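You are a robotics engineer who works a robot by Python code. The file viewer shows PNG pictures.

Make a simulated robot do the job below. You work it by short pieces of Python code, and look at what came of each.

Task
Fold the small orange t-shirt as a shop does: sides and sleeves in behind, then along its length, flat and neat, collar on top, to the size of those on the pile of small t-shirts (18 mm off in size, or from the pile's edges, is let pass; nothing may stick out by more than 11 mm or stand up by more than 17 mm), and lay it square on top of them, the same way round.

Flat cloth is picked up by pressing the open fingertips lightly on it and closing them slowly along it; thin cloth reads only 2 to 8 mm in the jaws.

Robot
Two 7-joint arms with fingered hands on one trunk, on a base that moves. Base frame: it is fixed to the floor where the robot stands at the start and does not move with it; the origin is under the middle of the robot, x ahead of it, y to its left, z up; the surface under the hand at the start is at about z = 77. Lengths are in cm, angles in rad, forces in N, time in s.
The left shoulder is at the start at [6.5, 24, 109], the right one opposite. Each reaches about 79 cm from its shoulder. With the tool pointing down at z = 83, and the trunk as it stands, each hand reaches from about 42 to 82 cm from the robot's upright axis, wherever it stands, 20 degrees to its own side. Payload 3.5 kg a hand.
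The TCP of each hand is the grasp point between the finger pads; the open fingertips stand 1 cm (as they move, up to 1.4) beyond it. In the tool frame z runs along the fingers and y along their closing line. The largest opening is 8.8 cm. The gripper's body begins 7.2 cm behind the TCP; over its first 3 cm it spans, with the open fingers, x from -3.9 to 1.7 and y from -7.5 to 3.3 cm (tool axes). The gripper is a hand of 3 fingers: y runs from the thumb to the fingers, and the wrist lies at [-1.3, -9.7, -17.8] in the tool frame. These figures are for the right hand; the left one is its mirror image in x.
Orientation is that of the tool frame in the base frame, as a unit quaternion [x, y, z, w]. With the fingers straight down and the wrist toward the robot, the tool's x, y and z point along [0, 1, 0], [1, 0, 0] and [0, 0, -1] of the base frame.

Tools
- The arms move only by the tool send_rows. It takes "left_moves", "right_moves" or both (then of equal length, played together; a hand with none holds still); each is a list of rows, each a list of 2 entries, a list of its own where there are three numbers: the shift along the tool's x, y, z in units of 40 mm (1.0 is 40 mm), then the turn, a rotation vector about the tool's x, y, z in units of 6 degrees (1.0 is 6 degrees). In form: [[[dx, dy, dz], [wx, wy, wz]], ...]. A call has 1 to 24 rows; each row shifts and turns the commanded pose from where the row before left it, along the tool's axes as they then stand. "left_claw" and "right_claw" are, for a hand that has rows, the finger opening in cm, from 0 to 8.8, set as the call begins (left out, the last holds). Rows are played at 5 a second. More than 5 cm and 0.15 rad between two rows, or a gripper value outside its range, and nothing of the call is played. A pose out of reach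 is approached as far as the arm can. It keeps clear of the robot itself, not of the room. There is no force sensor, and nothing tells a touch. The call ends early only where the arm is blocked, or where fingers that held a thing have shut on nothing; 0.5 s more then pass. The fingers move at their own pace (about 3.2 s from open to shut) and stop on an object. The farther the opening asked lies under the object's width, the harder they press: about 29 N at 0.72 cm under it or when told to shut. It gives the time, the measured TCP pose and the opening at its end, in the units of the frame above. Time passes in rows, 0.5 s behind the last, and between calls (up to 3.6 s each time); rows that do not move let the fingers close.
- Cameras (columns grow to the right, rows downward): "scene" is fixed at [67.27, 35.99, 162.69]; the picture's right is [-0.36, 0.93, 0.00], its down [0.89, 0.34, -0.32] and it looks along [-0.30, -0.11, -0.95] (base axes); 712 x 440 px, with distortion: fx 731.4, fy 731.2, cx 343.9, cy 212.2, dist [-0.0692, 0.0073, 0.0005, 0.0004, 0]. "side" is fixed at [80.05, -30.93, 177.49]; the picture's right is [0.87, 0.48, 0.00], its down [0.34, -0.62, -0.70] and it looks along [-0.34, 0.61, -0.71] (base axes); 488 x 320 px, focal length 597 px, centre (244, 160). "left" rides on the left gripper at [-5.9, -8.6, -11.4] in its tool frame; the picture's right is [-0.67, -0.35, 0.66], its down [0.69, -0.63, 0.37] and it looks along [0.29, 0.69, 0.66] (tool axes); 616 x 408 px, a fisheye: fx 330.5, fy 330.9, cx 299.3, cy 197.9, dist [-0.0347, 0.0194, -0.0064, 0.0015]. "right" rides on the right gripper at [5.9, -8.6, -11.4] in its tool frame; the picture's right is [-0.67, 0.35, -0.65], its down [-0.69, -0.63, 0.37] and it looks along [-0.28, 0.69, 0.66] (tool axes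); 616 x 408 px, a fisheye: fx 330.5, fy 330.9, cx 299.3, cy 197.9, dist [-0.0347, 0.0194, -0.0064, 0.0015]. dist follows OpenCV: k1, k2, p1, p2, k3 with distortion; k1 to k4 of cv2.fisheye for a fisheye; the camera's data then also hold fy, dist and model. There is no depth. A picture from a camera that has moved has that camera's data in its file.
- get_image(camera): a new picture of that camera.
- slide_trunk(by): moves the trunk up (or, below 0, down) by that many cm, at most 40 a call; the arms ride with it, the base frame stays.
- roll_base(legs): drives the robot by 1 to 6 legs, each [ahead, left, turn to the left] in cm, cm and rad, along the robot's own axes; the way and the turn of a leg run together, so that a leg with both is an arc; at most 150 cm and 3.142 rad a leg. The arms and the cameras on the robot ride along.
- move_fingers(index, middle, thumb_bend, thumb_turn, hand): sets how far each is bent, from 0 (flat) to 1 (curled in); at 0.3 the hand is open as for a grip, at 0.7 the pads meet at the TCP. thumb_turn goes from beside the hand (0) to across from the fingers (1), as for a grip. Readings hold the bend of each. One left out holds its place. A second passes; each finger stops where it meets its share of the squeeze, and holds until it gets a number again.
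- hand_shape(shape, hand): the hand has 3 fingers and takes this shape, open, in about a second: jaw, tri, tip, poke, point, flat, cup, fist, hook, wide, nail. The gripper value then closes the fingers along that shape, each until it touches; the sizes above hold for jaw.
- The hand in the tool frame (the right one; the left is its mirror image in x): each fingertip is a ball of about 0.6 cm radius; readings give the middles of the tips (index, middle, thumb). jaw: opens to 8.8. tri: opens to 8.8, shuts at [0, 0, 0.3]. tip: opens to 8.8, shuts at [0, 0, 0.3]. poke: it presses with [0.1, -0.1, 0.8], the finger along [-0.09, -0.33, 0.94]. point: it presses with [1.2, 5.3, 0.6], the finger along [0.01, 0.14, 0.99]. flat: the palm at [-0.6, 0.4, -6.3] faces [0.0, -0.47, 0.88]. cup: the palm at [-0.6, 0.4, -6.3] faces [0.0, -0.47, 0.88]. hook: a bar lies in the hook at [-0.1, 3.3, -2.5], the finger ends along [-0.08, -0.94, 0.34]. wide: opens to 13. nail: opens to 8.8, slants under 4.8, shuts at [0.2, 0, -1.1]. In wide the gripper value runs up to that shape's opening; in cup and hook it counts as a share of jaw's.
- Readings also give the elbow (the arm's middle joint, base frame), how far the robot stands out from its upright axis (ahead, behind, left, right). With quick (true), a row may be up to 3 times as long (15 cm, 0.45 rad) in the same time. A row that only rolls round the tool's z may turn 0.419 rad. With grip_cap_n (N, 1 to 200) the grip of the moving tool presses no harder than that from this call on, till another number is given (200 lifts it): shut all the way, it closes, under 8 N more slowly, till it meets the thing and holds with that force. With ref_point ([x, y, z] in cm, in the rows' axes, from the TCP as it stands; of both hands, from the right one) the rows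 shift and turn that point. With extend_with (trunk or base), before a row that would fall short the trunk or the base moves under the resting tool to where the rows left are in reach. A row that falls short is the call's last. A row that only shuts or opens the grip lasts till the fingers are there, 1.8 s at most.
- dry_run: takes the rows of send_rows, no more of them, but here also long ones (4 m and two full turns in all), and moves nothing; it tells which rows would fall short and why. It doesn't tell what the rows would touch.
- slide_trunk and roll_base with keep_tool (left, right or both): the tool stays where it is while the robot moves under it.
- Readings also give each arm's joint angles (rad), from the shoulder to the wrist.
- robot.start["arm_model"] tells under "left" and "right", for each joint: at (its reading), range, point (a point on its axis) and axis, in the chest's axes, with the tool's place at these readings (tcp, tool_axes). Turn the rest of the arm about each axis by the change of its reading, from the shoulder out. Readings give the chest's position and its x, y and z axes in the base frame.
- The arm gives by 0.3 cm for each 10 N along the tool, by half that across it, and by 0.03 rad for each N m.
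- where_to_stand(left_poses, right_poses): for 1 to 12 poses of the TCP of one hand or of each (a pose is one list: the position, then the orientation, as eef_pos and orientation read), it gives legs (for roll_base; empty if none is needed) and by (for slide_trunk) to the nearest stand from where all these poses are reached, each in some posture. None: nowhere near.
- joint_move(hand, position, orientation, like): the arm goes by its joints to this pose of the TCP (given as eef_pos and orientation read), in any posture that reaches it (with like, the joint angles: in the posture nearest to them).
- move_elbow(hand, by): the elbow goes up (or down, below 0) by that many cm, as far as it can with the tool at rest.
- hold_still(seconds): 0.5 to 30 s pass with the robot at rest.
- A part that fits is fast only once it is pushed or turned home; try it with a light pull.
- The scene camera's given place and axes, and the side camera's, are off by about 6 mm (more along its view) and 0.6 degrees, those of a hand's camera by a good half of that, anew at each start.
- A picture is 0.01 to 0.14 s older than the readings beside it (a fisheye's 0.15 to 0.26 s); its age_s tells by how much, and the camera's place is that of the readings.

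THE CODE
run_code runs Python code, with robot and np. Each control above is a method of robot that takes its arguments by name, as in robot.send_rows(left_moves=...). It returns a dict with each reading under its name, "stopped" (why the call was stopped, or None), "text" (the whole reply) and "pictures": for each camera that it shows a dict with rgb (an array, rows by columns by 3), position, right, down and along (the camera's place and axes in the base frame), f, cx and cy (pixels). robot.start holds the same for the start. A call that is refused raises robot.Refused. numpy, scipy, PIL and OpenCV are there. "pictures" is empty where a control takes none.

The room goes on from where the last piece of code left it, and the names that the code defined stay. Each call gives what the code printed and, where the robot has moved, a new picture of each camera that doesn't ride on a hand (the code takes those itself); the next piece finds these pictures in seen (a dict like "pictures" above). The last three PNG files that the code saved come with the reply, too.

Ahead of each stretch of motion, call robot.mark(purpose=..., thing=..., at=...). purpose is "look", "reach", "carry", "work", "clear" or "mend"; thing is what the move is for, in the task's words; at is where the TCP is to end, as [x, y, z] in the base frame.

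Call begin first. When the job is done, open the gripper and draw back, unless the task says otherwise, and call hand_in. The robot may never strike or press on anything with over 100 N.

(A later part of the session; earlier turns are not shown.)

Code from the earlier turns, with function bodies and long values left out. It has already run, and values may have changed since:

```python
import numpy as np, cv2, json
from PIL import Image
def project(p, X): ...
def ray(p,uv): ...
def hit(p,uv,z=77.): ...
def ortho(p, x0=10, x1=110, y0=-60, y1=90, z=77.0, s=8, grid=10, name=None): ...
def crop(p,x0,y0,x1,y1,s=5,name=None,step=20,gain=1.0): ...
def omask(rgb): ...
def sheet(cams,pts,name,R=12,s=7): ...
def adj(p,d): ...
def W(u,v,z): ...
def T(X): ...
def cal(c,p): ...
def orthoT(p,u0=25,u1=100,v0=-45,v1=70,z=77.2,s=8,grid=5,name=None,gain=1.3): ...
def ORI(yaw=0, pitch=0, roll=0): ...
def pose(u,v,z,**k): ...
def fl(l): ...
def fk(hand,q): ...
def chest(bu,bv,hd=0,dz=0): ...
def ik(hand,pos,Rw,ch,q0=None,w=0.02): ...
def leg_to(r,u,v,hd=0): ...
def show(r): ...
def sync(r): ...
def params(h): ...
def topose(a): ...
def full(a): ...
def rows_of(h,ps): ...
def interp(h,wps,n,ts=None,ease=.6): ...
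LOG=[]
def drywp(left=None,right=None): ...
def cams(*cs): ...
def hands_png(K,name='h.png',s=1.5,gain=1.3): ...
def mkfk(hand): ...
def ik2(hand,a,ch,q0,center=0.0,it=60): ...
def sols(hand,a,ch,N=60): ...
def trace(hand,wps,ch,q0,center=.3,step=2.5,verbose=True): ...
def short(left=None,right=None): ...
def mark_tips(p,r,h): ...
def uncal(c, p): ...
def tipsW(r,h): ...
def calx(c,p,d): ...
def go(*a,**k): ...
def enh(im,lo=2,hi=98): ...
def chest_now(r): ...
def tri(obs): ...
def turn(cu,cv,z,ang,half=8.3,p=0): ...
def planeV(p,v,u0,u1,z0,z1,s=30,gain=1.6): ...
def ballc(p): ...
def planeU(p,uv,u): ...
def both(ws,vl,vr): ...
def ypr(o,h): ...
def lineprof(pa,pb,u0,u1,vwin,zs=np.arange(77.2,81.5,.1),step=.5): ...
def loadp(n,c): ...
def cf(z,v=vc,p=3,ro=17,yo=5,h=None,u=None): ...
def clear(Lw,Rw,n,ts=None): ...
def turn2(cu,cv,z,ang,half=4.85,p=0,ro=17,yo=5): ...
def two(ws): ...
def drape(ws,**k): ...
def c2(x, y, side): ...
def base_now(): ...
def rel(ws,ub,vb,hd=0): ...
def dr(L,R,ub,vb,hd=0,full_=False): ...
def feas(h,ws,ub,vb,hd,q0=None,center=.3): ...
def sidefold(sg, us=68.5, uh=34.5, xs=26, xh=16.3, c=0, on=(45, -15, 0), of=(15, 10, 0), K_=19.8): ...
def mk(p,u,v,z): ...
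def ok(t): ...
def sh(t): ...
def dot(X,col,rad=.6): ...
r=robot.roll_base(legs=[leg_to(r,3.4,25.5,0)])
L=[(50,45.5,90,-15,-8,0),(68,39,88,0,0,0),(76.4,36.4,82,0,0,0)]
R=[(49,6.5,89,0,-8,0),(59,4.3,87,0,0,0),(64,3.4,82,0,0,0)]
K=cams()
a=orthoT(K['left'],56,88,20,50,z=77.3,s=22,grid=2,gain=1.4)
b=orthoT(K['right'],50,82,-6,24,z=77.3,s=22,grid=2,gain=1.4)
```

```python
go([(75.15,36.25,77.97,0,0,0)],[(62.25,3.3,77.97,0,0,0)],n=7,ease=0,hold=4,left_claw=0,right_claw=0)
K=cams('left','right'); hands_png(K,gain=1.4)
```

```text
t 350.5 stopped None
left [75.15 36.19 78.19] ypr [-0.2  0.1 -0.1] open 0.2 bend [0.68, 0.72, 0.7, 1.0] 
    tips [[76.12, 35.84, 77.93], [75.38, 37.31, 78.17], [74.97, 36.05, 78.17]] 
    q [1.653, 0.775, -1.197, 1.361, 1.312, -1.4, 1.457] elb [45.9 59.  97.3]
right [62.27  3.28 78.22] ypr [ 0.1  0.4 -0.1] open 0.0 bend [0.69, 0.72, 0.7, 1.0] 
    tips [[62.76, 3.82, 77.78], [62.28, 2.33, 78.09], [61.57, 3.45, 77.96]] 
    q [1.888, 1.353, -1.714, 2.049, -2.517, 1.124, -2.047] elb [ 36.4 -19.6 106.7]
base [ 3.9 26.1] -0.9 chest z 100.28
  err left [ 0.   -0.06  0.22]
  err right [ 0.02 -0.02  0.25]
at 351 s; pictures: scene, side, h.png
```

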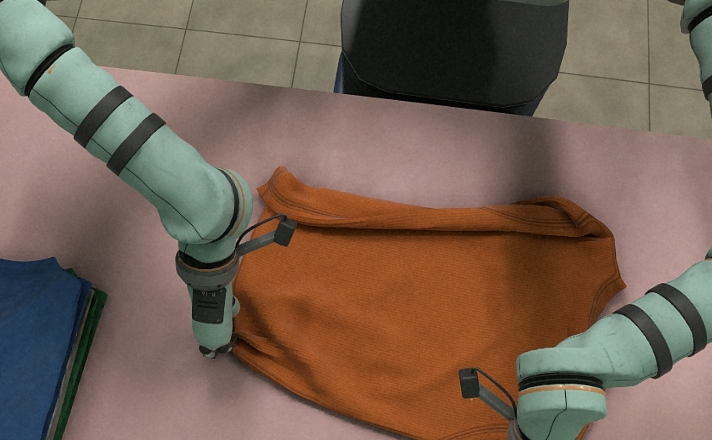

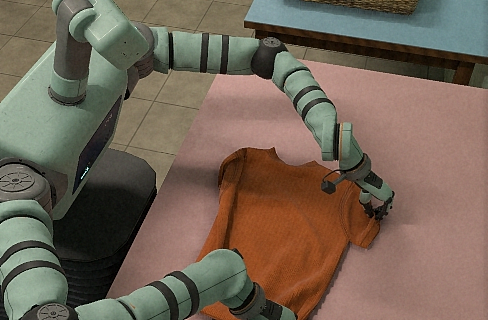

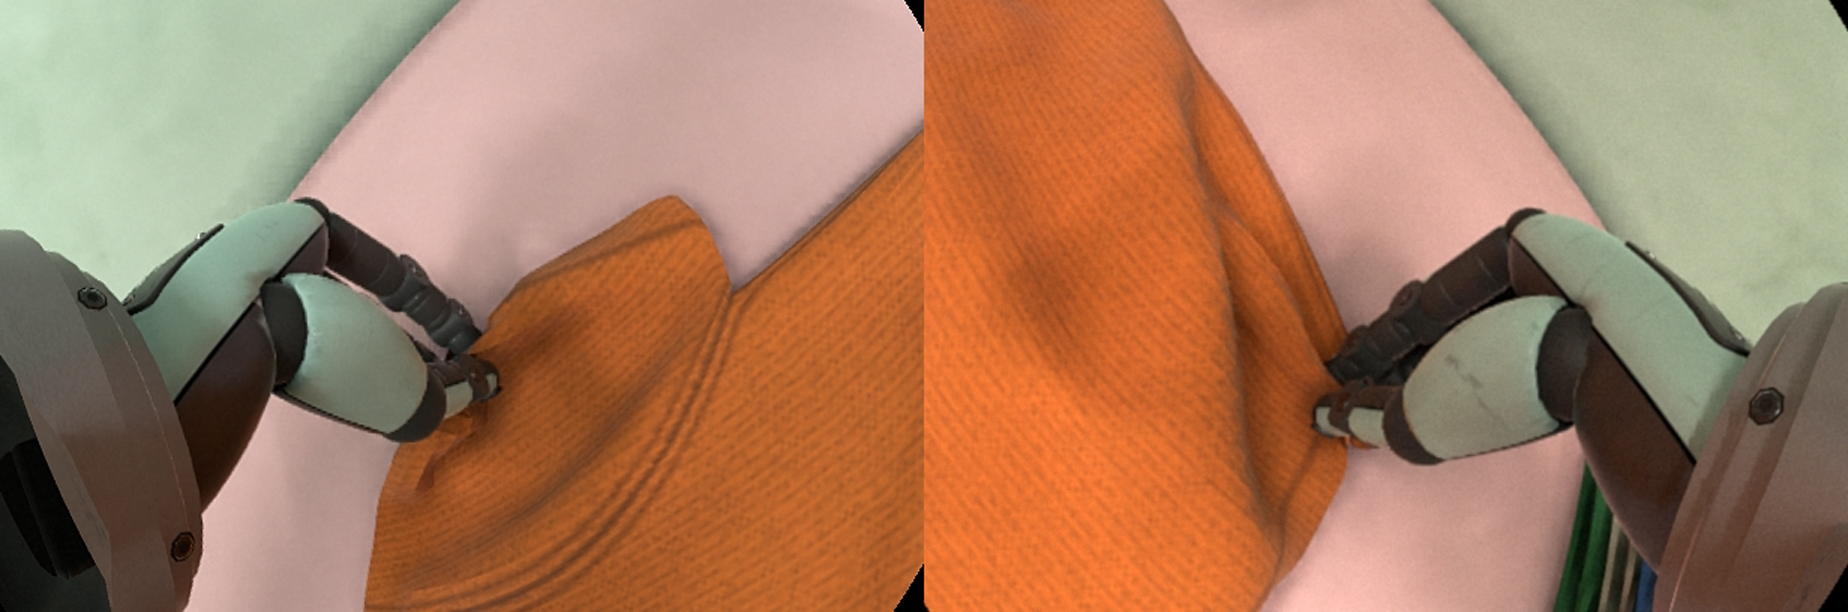

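```python
a=crop(K['left'],250,180,390,340,s=6,gain=1.9,step=10); b=crop(K['right'],220,180,360,340,s=6,gain=1.9,step=10)
Image.fromarray(np.hstack([a,b])).save('c.png')
S=cams('scene','side'); a=crop(S['scene'],180,290,290,400,s=7,gain=1.8); b=crop(S['side'],320,160,430,270,s=7,gain=1.8)
Image.fromarray(np.hstack([a,b])).save('c2.png')
```

```text
at 351 s; pictures: c.png, c2.png
```

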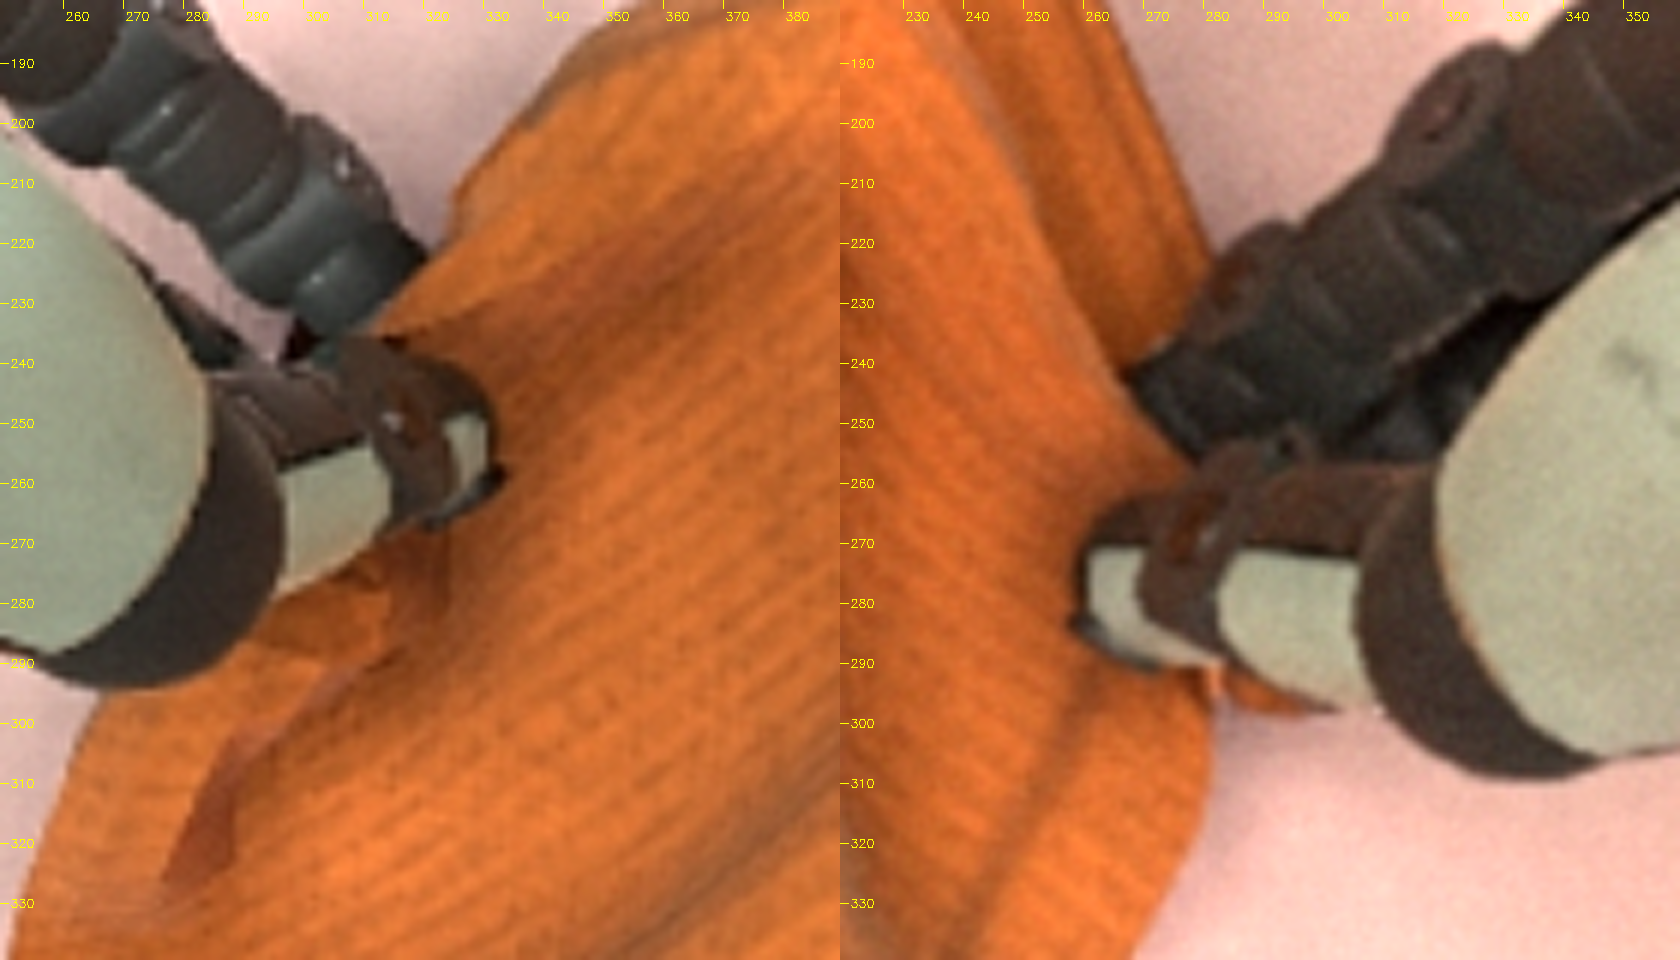

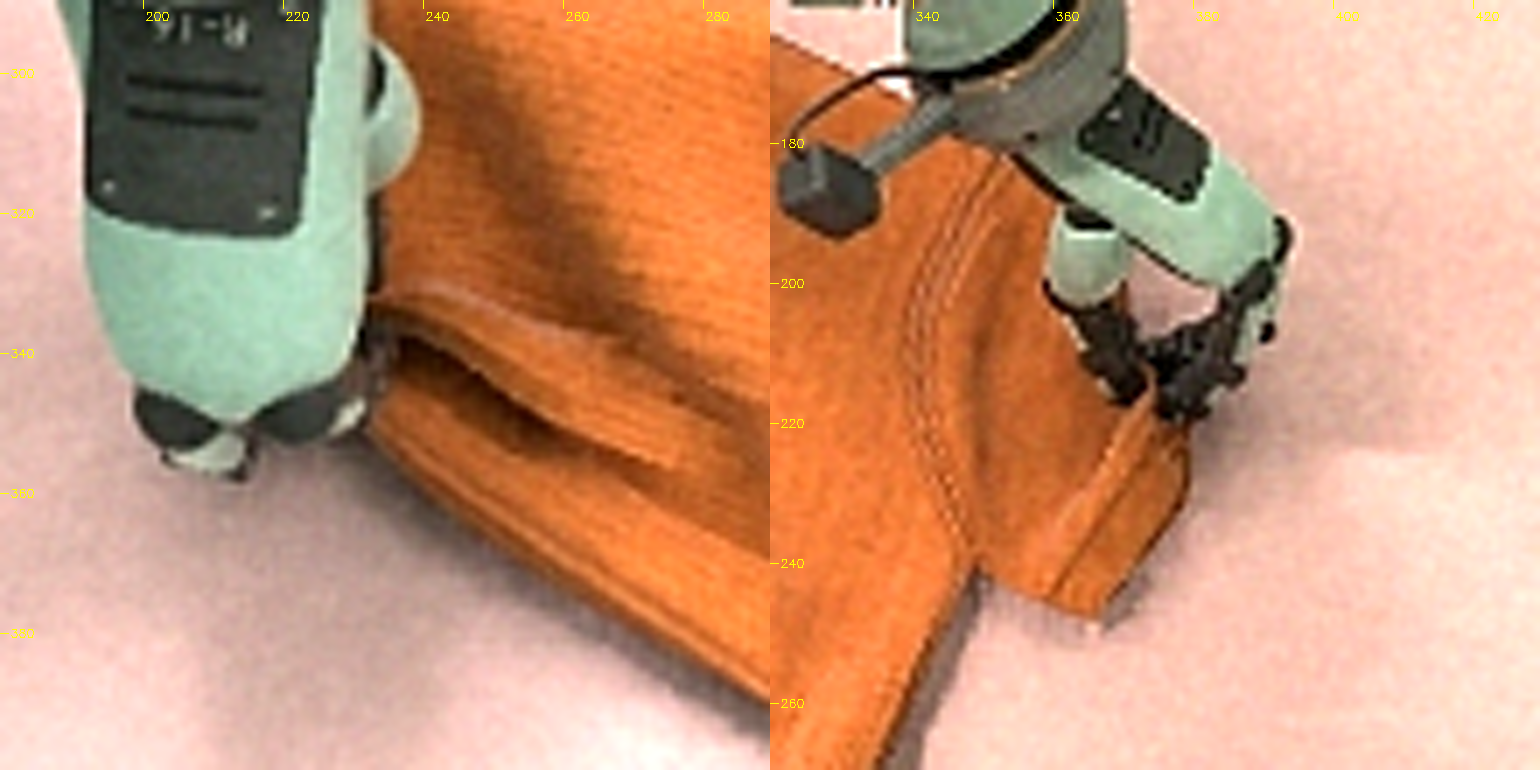

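```python
L=[(72.5,36.4,81.5,0,0,0),(62,37.2,93,0,3,0),(56,38,104,0,12,0)]; R=[(61.8,3.3,79.5,0,0,0),(59,3.5,85,0,0,0),(56,3.9,95.5,0,8,0)]
print(short(L,R)); mk('work',48.9,38.8,129)
go(L,R,n=14,ease=.7)
K=cams(); hands_png(K,gain=1.4)
```

```text
every row is in reach
t 353.9 stopped None
left [ 56.02  37.93 104.07] ypr [ 0.2 12.  -0.1] open 0.0 bend [0.65, 0.73, 0.74, 1.0] 
    tips [[56.99, 37.3, 103.91], [55.85, 38.96, 104.06], [55.92, 37.62, 103.97]] 
    q [2.182, 1.243, -1.127, 2.173, 1.955, -1.986, 2.08] elb [ 38.3  67.1 114. ]
right [55.97  3.98 95.53] ypr [-0.2  8.2 -0.2] open 0.0 bend [0.69, 0.72, 0.7, 1.0] 
    tips [[56.52, 4.51, 95.16], [55.99, 3.03, 95.41], [55.31, 4.16, 95.18]] 
    q [2.231, 1.602, -1.541, 2.328, -2.33, 1.461, -2.246] elb [ 29.3 -22.3 112.8]
base [ 3.9 26.1] -0.9 chest z 100.46
  err left [ 0.02 -0.07  0.07]
  err right [-0.03  0.08  0.03]
at 355 s; pictures: scene, side, h.png
```

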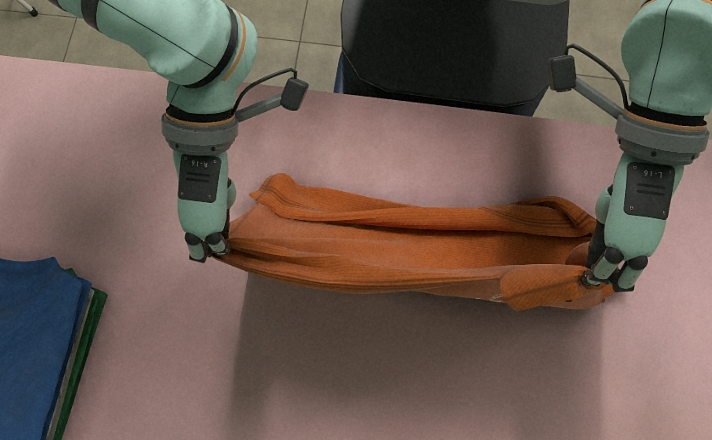

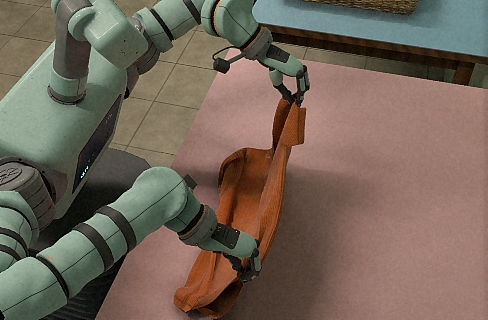

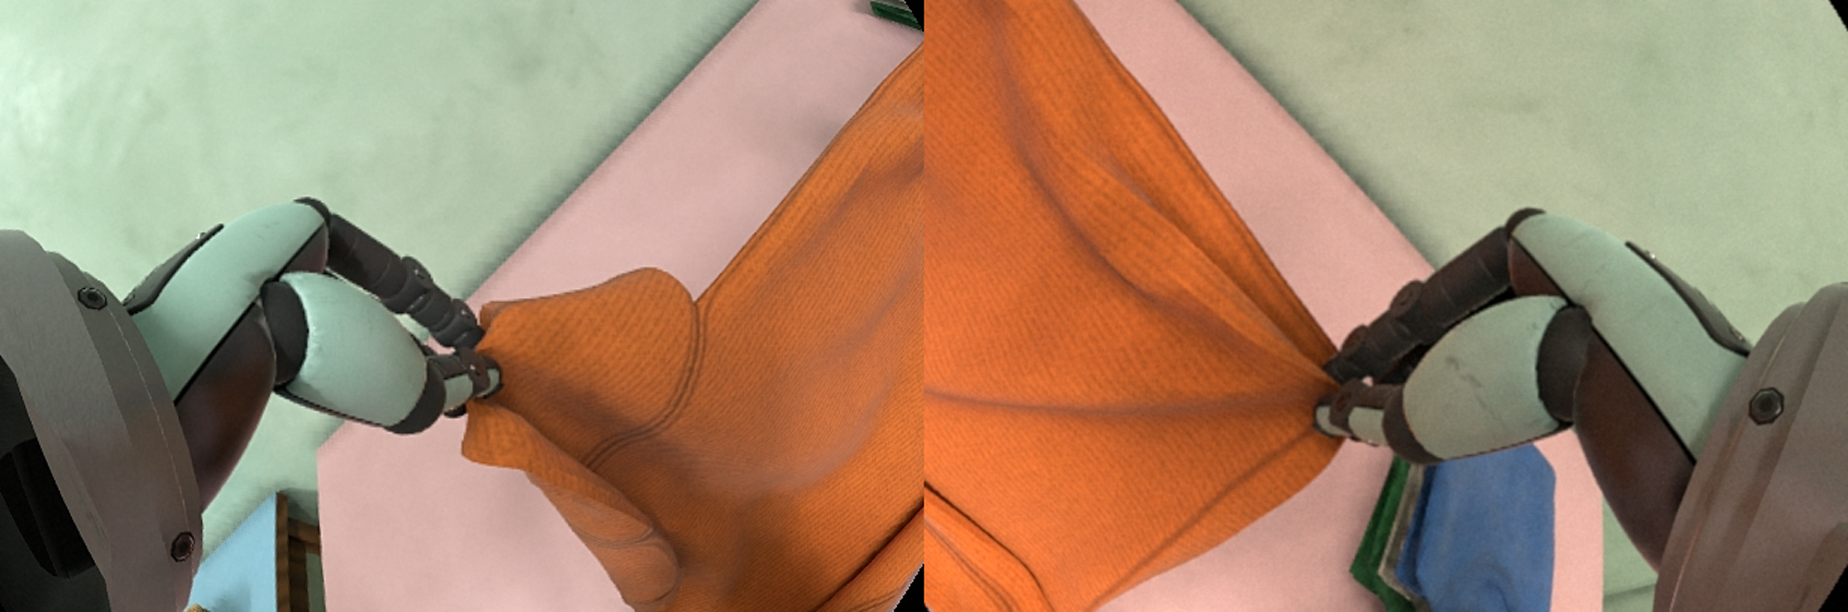

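```python
print([np.round(T(hit(K['scene'],np.array(p),0))[0],1).tolist() for p in[(32,14),(10,2),(350,2),(700,2)]])
print([np.round(T(hit(K['side'],np.array(p),0))[0],1).tolist() for p in[(0,0),(0,100),(0,200),(0,319)]])
L=[(52,38.6,116,0,22,0),(49,39,129.5,0,35,0)]; R=[(52,3.9,107.3,0,16,0),(49,3.9,120.7,0,27,0)]
print(short(L,R))
go(L,R,n=14,ease=.8)
K=cams(); hands_png(K,gain=1.4)
```

```text
[[-24.4, -78.5, 0.0], [-27.3, -85.6, 0.0], [-38.7, 4.7, 0.0], [-52.6, 97.5, 0.0]]
[[-141.3, 201.9, 0.0], [-94.2, 124.9, 0.0], [-61.4, 71.5, 0.0], [-33.6, 26.0, 0.0]]
every row is in reach
t 357.9 stopped None
left [ 49.01  38.88 129.53] ypr [-0.3 35.4  0.4] open 0.0 bend [0.65, 0.73, 0.75, 1.0] 
    tips [[49.96, 38.25, 129.76], [48.85, 39.8, 129.36], [48.96, 38.57, 129.39]] 
    q [2.705, 1.21, -1.026, 1.857, 2.168, -2.295, 1.976] elb [ 32.1  64.4 123.3]
right [ 48.91   4.09 120.72] ypr [-0.1 26.8 -0. ] open 0.0 bend [0.69, 0.72, 0.7, 1.0] 
    tips [[49.49, 4.71, 120.59], [48.97, 3.14, 120.61], [48.39, 4.26, 120.18]] 
    q [2.693, 1.604, -1.223, 2.115, -2.248, 1.955, -2.688] elb [ 25.5 -21.1 117.9]
base [ 3.9 26.1] -0.9 chest z 100.33
  err left [ 0.01 -0.12  0.03]
  err right [-0.09  0.19  0.02]
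at 359 s; pictures: scene, side, h.png
```

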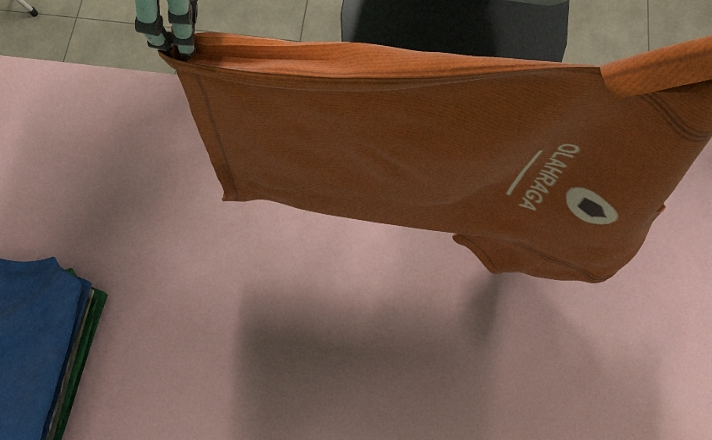

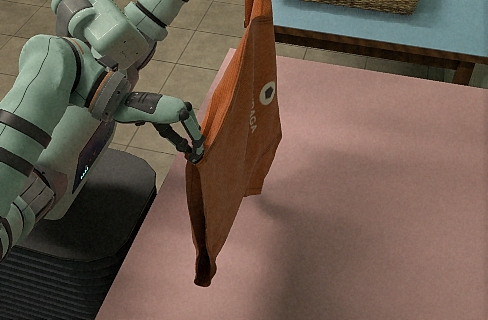

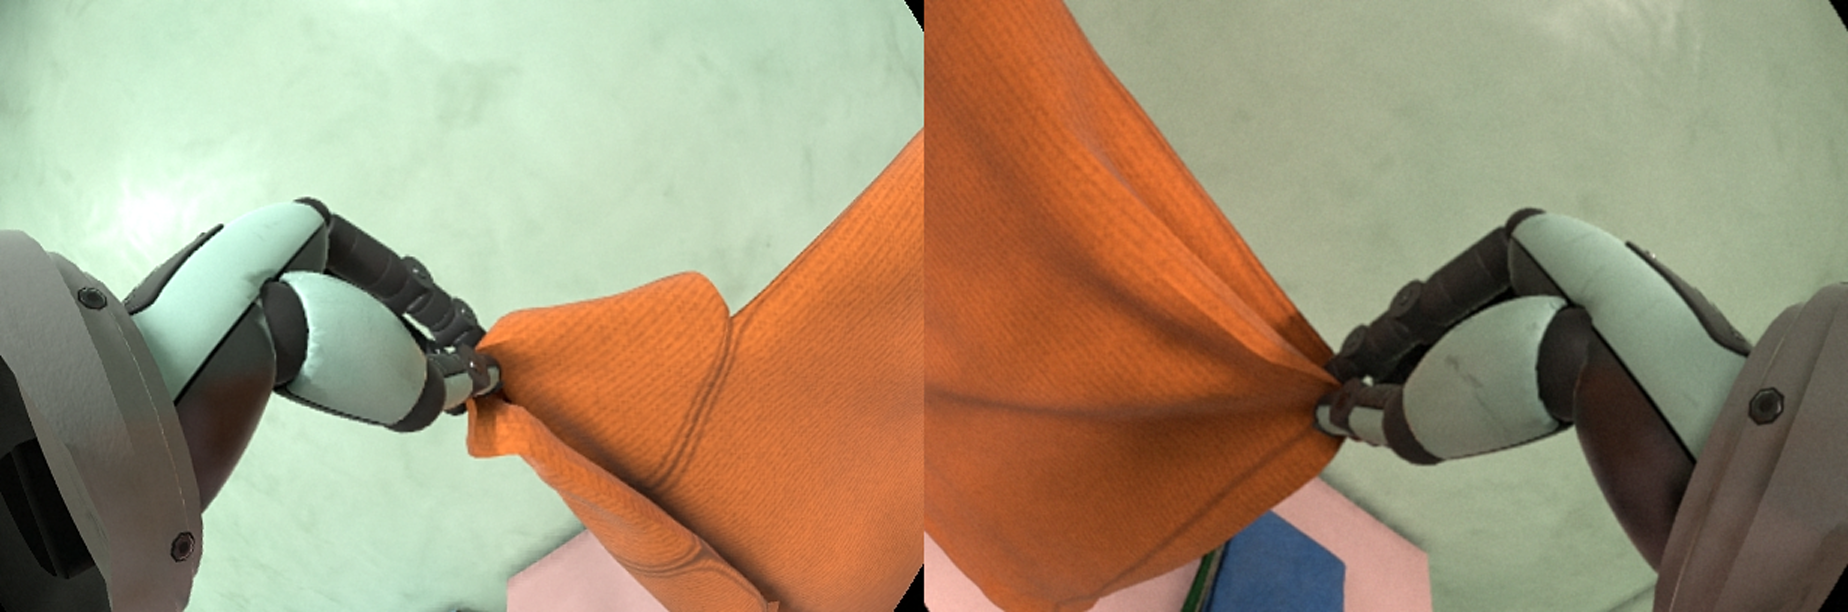

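```python
a=crop(K['scene'],420,120,700,320,s=4,gain=2.0); b=crop(K['side'],170,100,310,300,s=4,gain=2.0)
Image.fromarray(np.hstack([a,b])).save('c.png')
for nm,p,q in[('ball',(592,206),(268.5,93)),('sleeve a',(492,272),(260,194)),('sleeve b',(455,236),(244,196)),('hem',(223,200),(203,286)),('shoulder',(603,281),(281,143))]:
    print(nm,tri([(K['scene'],np.array(p)),(K['side'],np.array(q))]))
```

```text
ball (array([ 51.43,  36.79, 105.75]), [1.4, 0.7])
sleeve a (array([51.33, 33.09, 80.88]), [0.1, 0.1])
sleeve b (array([49.13, 27.88, 85.45]), [1.1, 0.6])
hem (array([49.53,  2.53, 90.36]), [3.9, 2.4])
shoulder (array([52.68, 44.19, 86.33]), [4.3, 2.2])
at 359 s; pictures: c.png
```

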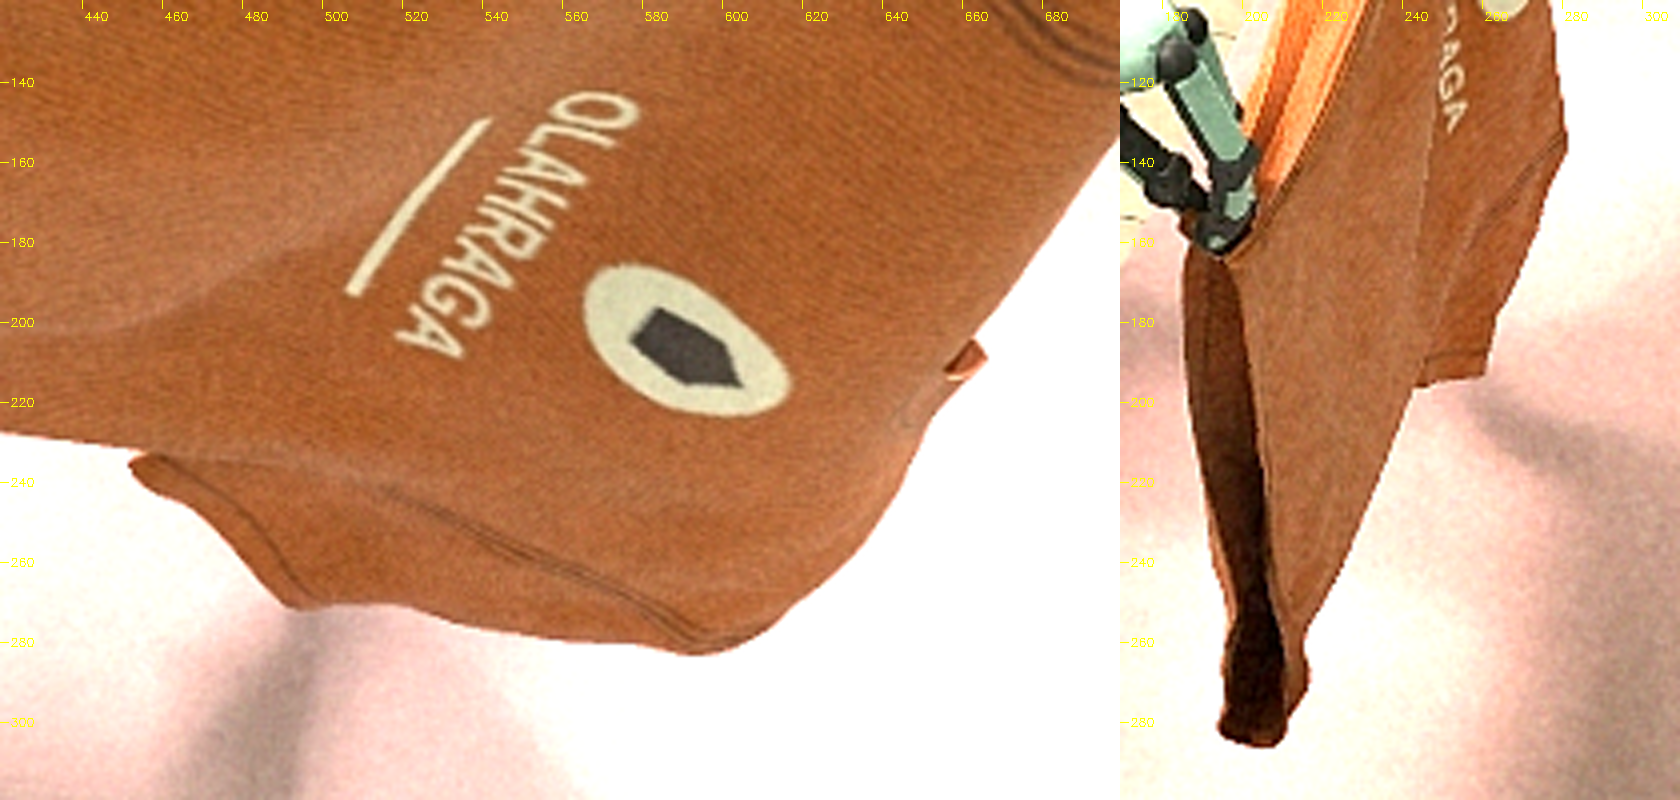

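```python
vb=26.1
for u in(39,41,43):
  for p in(15,30):
    print('near',u,p,sh(dr([(u,39-vb,127,0,p,0)],[(u,4-vb,117,0,p*.6,0)],0,0)))
for vb in(26.1,21.5):
 for u in(81,83,85):
  for p in(20,30,40):
    print('far',vb,u,p,sh(dr([(62,39-vb,110,0,20,0),(u,39-vb,91,0,p,0),(u-12,39-vb,79,0,0,0)],[(62,4-vb,100,0,15,0),(u,4-vb,81.3,0,p,0),(u-3.5,4-vb,79,0,5,0)],0,0)))
```

```text
near 39 15 ok
near 39 30 ok
near 41 15 ok
near 41 30 ok
near 43 15 ok
near 43 30 ok
far 26.1 81 20 ok
far 26.1 81 30 right hand : row 2 (row 2: joint 5 at its end (1 is at the shoulder); short by 2.7 cm and 0.035 rad
far 26.1 81 40 right hand : row 2, 3 (row 2: joint 5 at its end (1 is at the shoulder); short by 11.9 cm and 0.192 rad
far 26.1 83 20 ok
far 26.1 83 30 ok
far 26.1 83 40 right hand : row 2, 3 (row 2: joint 5 at its end (1 is at the shoulder); short by 11.7 cm and 0.175 rad
far 26.1 85 20 ok
far 26.1 85 30 ok
far 26.1 85 40 right hand : row 2, 3 (row 2: joint 5 at its end (1 is at the shoulder); short by 11.9 cm and 0.175 rad
far 21.5 81 20 ok
far 21.5 81 30 right hand : row 2 (row 2: joint 5 at its end (1 is at the shoulder); short by 1.8 cm and 0.017 rad
far 21.5 81 40 right hand : row 2, 3 (row 2: joint 5 at its end (1 is at the shoulder); short by 11.7 cm and 0.192 rad
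far 21.5 83 20 ok
far 21.5 83 30 ok
far 21.5 83 40 right hand : row 2, 3 (row 2: joint 5 at its end (1 is at the shoulder); short by 11.4 cm and 0.175 rad
far 21.5 85 20 ok
far 21.5 85 30 ok
far 21.5 85 40 right hand : row 2, 3 (row 2: joint 5 at its end (1 is at the shoulder); short by 9.9 cm and 0.157 rad
at 359 s; pictures: scene, side
```

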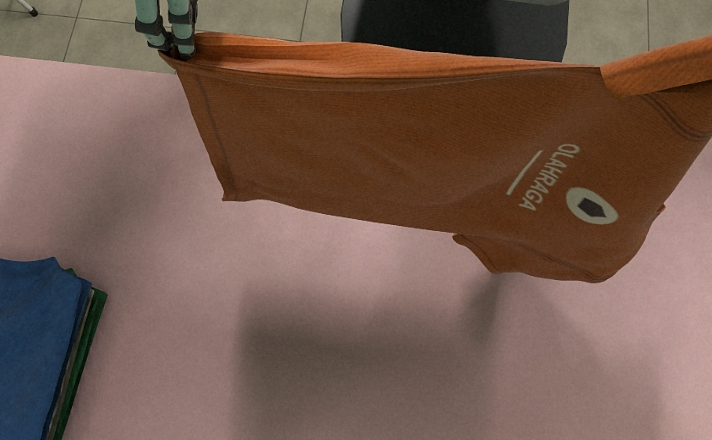

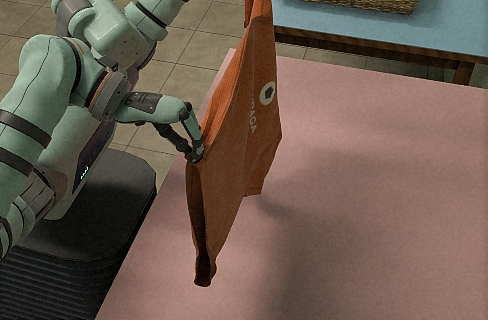

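```python
mk('work',66.7,39.2,90.8)
r=robot.roll_base(legs=[leg_to(r,-16,25.5,0)]); LOG.append(r); sync(r); show(r)
ws=[(26.6,127.5,28),(29,124.6,26),(40,114.5,19),(54,102,15),(66.7,90.8,19)]
L=[(u,39.2,z,0,p,0) for u,z,p in ws]; R=[(u,4.7,z-9.6,0,min(p,17),0) for u,z,p in ws]
print(short(L,R))
```

```text
t 361.4 stopped None
left [ 28.5   38.89 129.5 ] ypr [ 0.8 34.9  0.3] open 0.0 bend [0.65, 0.73, 0.75, 1.0] 
    tips [[29.46, 38.28, 129.72], [28.31, 39.81, 129.33], [28.45, 38.58, 129.36]] 
    q [2.704, 1.208, -1.028, 1.852, 2.169, -2.293, 1.974] elb [ 11.1  64.1 123.3]
right [ 29.     4.11 120.67] ypr [ 0.9 27.  -0. ] open 0.0 bend [0.69, 0.72, 0.7, 1.0] 
    tips [[29.57, 4.75, 120.54], [29.08, 3.16, 120.56], [28.49, 4.28, 120.13]] 
    q [2.691, 1.604, -1.225, 2.115, -2.248, 1.951, -2.688] elb [  5.9 -21.5 117.9]
base [-16.9  25.3] 0.6 chest z 100.33
every row is in reach
at 362 s; pictures: scene, side
```

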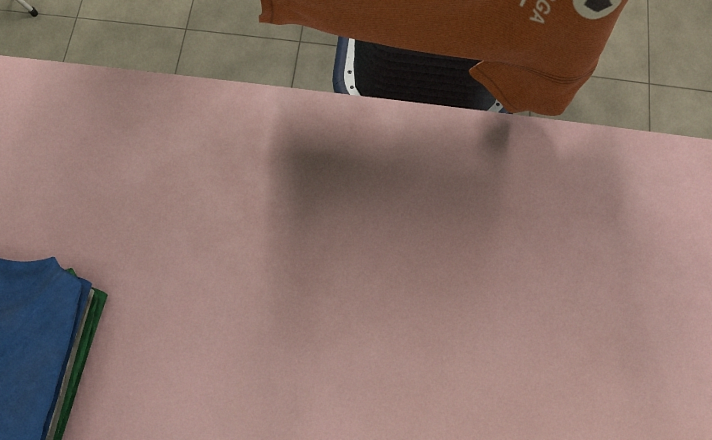

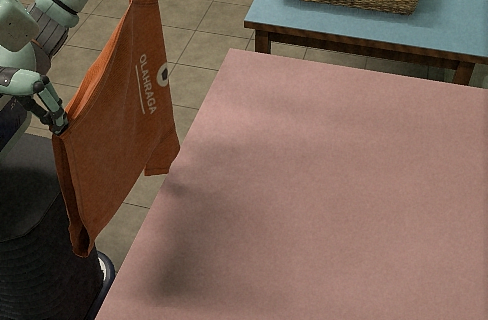

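```python
ws=[(26.8,127.3,29),(29,124.6,26),(40,114.5,19),(54,102,15),(66.5,90.8,19)]
L=[(u,39.0,z,0,p,0) for u,z,p in ws]; R=[(u,4.5,z-9.6,0,min(p,17),0) for u,z,p in ws]
go(L,R,n=24,ease=.5)
K=cams(); hands_png(K,gain=1.4)
a=orthoT(K['scene'],24,80,-4,56,z=77.3,s=14,grid=4,gain=1.6); b=orthoT(K['side'],24,80,-4,56,z=77.3,s=14,grid=4,gain=1.6)
Image.fromarray(np.hstack([a,b])).save('o.png')
```

```text
t 372.0 stopped None
left [66.39 39.06 90.97] ypr [ 0.  19.   0.3] open 0.0 bend [0.65, 0.73, 0.75, 1.0] 
    tips [[67.37, 38.43, 90.92], [66.18, 39.98, 90.85], [66.31, 38.75, 90.85]] 
    q [1.803, 0.667, -1.061, 0.935, 1.1, -1.126, 1.1] elb [ 26.3  54.8 101. ]
right [66.39  4.61 81.28] ypr [ 0.1 16.9 -0. ] open 0.0 bend [0.69, 0.72, 0.7, 1.0] 
    tips [[66.94, 5.24, 81.05], [66.44, 3.66, 81.16], [65.79, 4.78, 80.84]] 
    q [1.758, 0.829, -1.436, 0.97, -2.37, 0.773, -2.424] elb [ 25.4  -8.2 100.2]
base [-16.9  25.3] 0.6 chest z 100.3
  err left [-0.11  0.06  0.17]
  err right [-0.11  0.11  0.08]
at 372 s; pictures: scene, side, h.png, o.png
```

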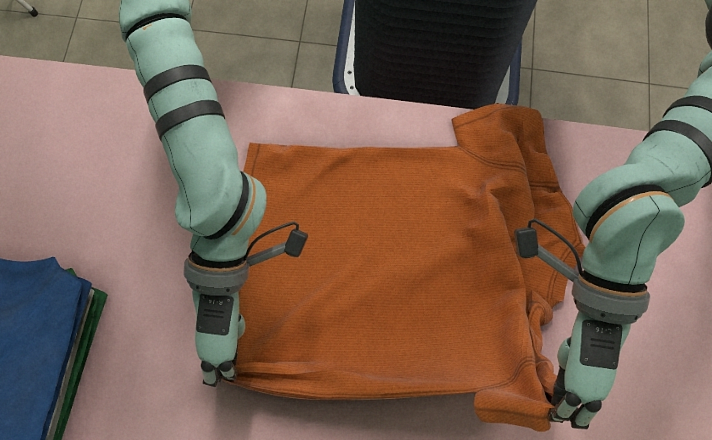

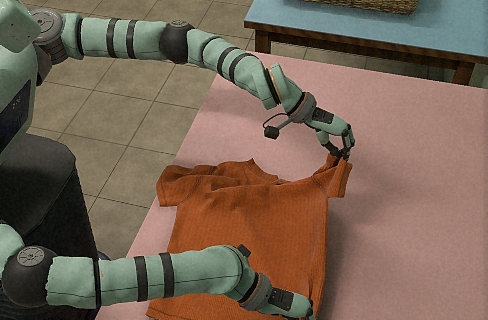

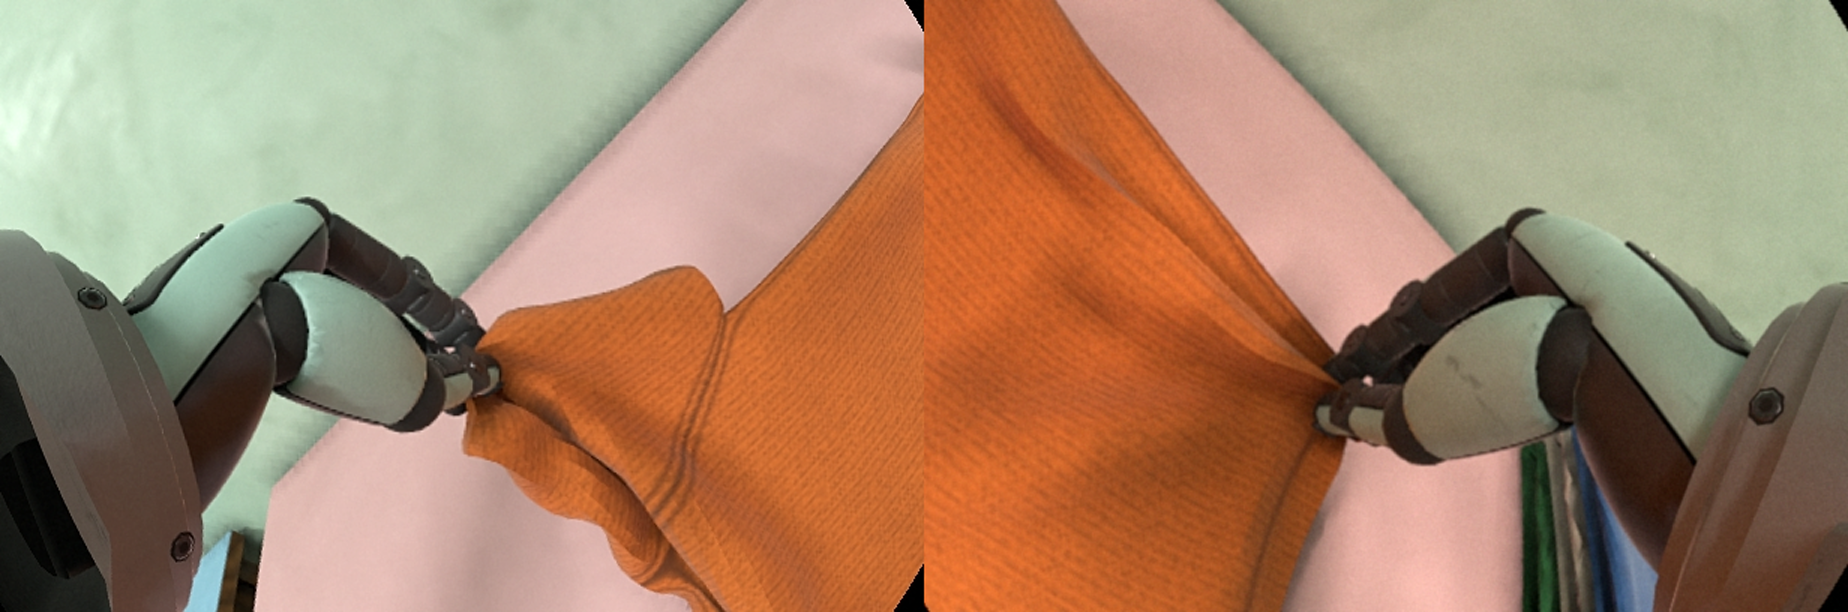

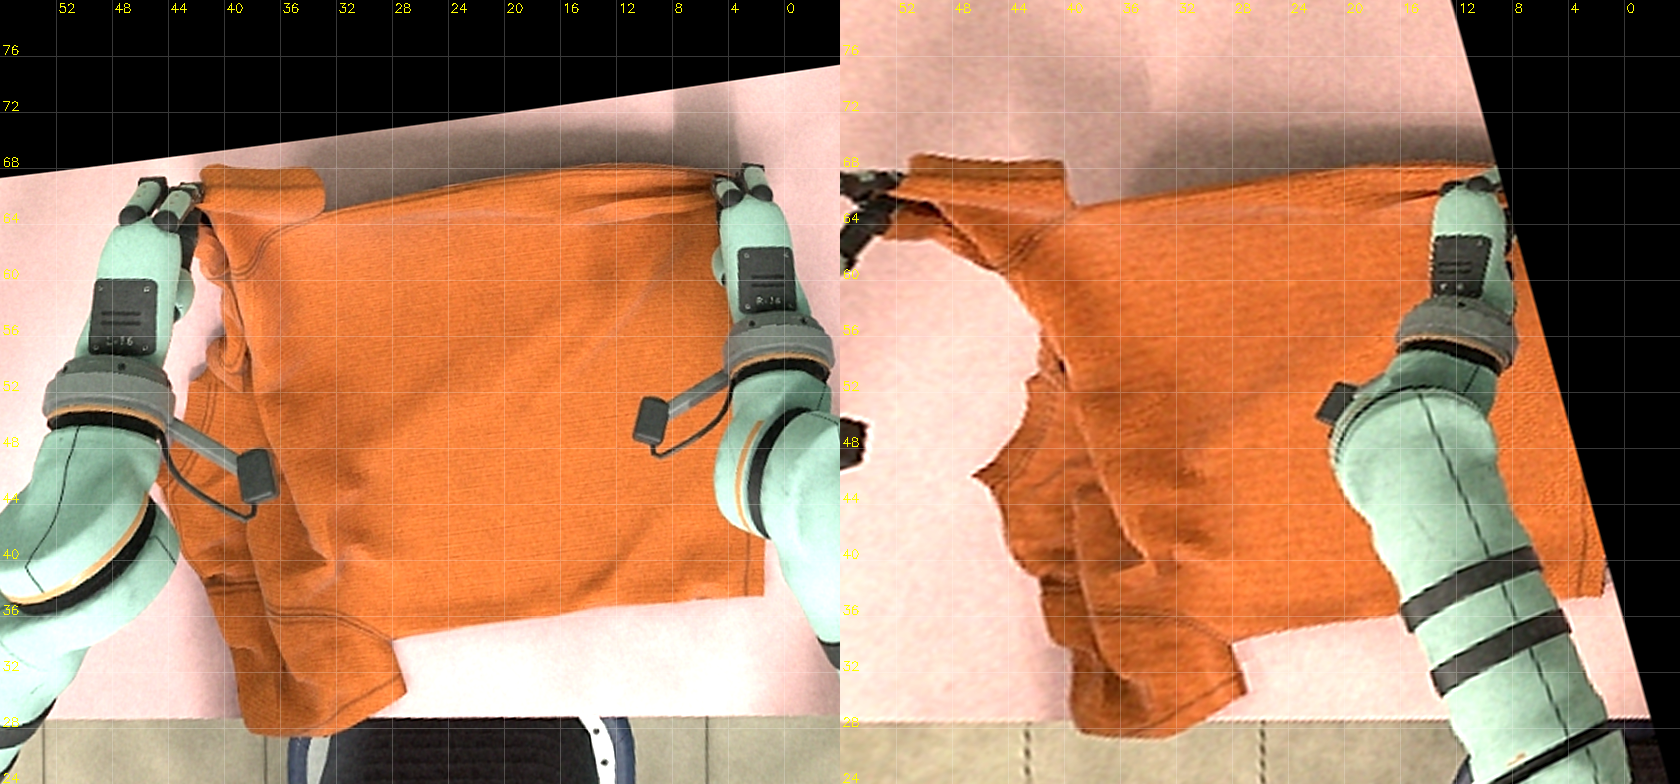

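```python
mk('work',79.7,39.4,78.7)
r=robot.roll_base(legs=[leg_to(r,3.0,27,0)],keep_tool='both'); LOG.append(r); sync(r); show(r)
L=[(74.5,39.3,86,0,8,0),(79.7,39.4,78.9,0,0,0)]; R=[(68,4.7,80.6,0,7,0),(69.9,4.9,78.9,0,0,0)]
print(short(L,R))
go(L,R,n=12,ease=.8)
K=cams(); hands_png(K,gain=1.4)
a=orthoT(K['scene'],24,88,-4,56,z=77.3,s=14,grid=4,gain=1.6); b=orthoT(K['side'],24,88,-4,56,z=77.3,s=14,grid=4,gain=1.6)
Image.fromarray(np.hstack([a,b])).save('o.png')
```

```text
t 376.6 stopped None
left [66.32 39.33 90.92] ypr [ 0.2 19.1  0.3] open 0.0 bend [0.65, 0.73, 0.75, 1.0] 
    tips [[67.31, 38.71, 90.87], [66.11, 40.25, 90.8], [66.24, 39.02, 90.8]] 
    q [1.682, 1.03, -1.068, 1.899, 1.187, -1.648, 1.778] elb [ 39.   66.4 101.3]
right [66.42  4.87 81.26] ypr [ 0.2 17.   0. ] open 0.0 bend [0.69, 0.72, 0.7, 1.0] 
    tips [[66.97, 5.5, 81.03], [66.47, 3.92, 81.14], [65.82, 5.04, 80.82]] 
    q [1.696, 1.292, -1.47, 1.929, -2.845, 1.131, -1.984] elb [ 34.4 -18.3 103.3]
base [ 0.4 26.6] 0.1 chest z 100.31
every row is in reach
t 380.2 stopped None
left [79.8  39.32 78.89] ypr [-0.1  0.2 -0.1] open 0.0 bend [0.65, 0.73, 0.75, 1.0] 
    tips [[80.71, 38.68, 78.53], [79.57, 40.24, 78.84], [79.68, 39.01, 78.81]] 
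    q [1.716, 0.525, -1.059, 0.719, 1.318, -1.216, 0.958] elb [43.4 52.6 97.1]
right [70.01  4.85 78.86] ypr [-0.   0.   0.2] open 0.0 bend [0.69, 0.72, 0.7, 1.0] 
    tips [[70.47, 5.48, 78.48], [69.9, 3.88, 78.66], [69.31, 5.02, 78.61]] 
    q [1.773, 1.117, -1.499, 1.529, -2.313, 1.093, -2.405] elb [ 38.  -14.2 103.1]
base [ 0.4 26.6] 0.1 chest z 100.32
  err left [ 0.1  -0.08 -0.01]
  err right [ 0.11 -0.05 -0.04]
at 380 s; pictures: scene, side, h.png, o.png
```

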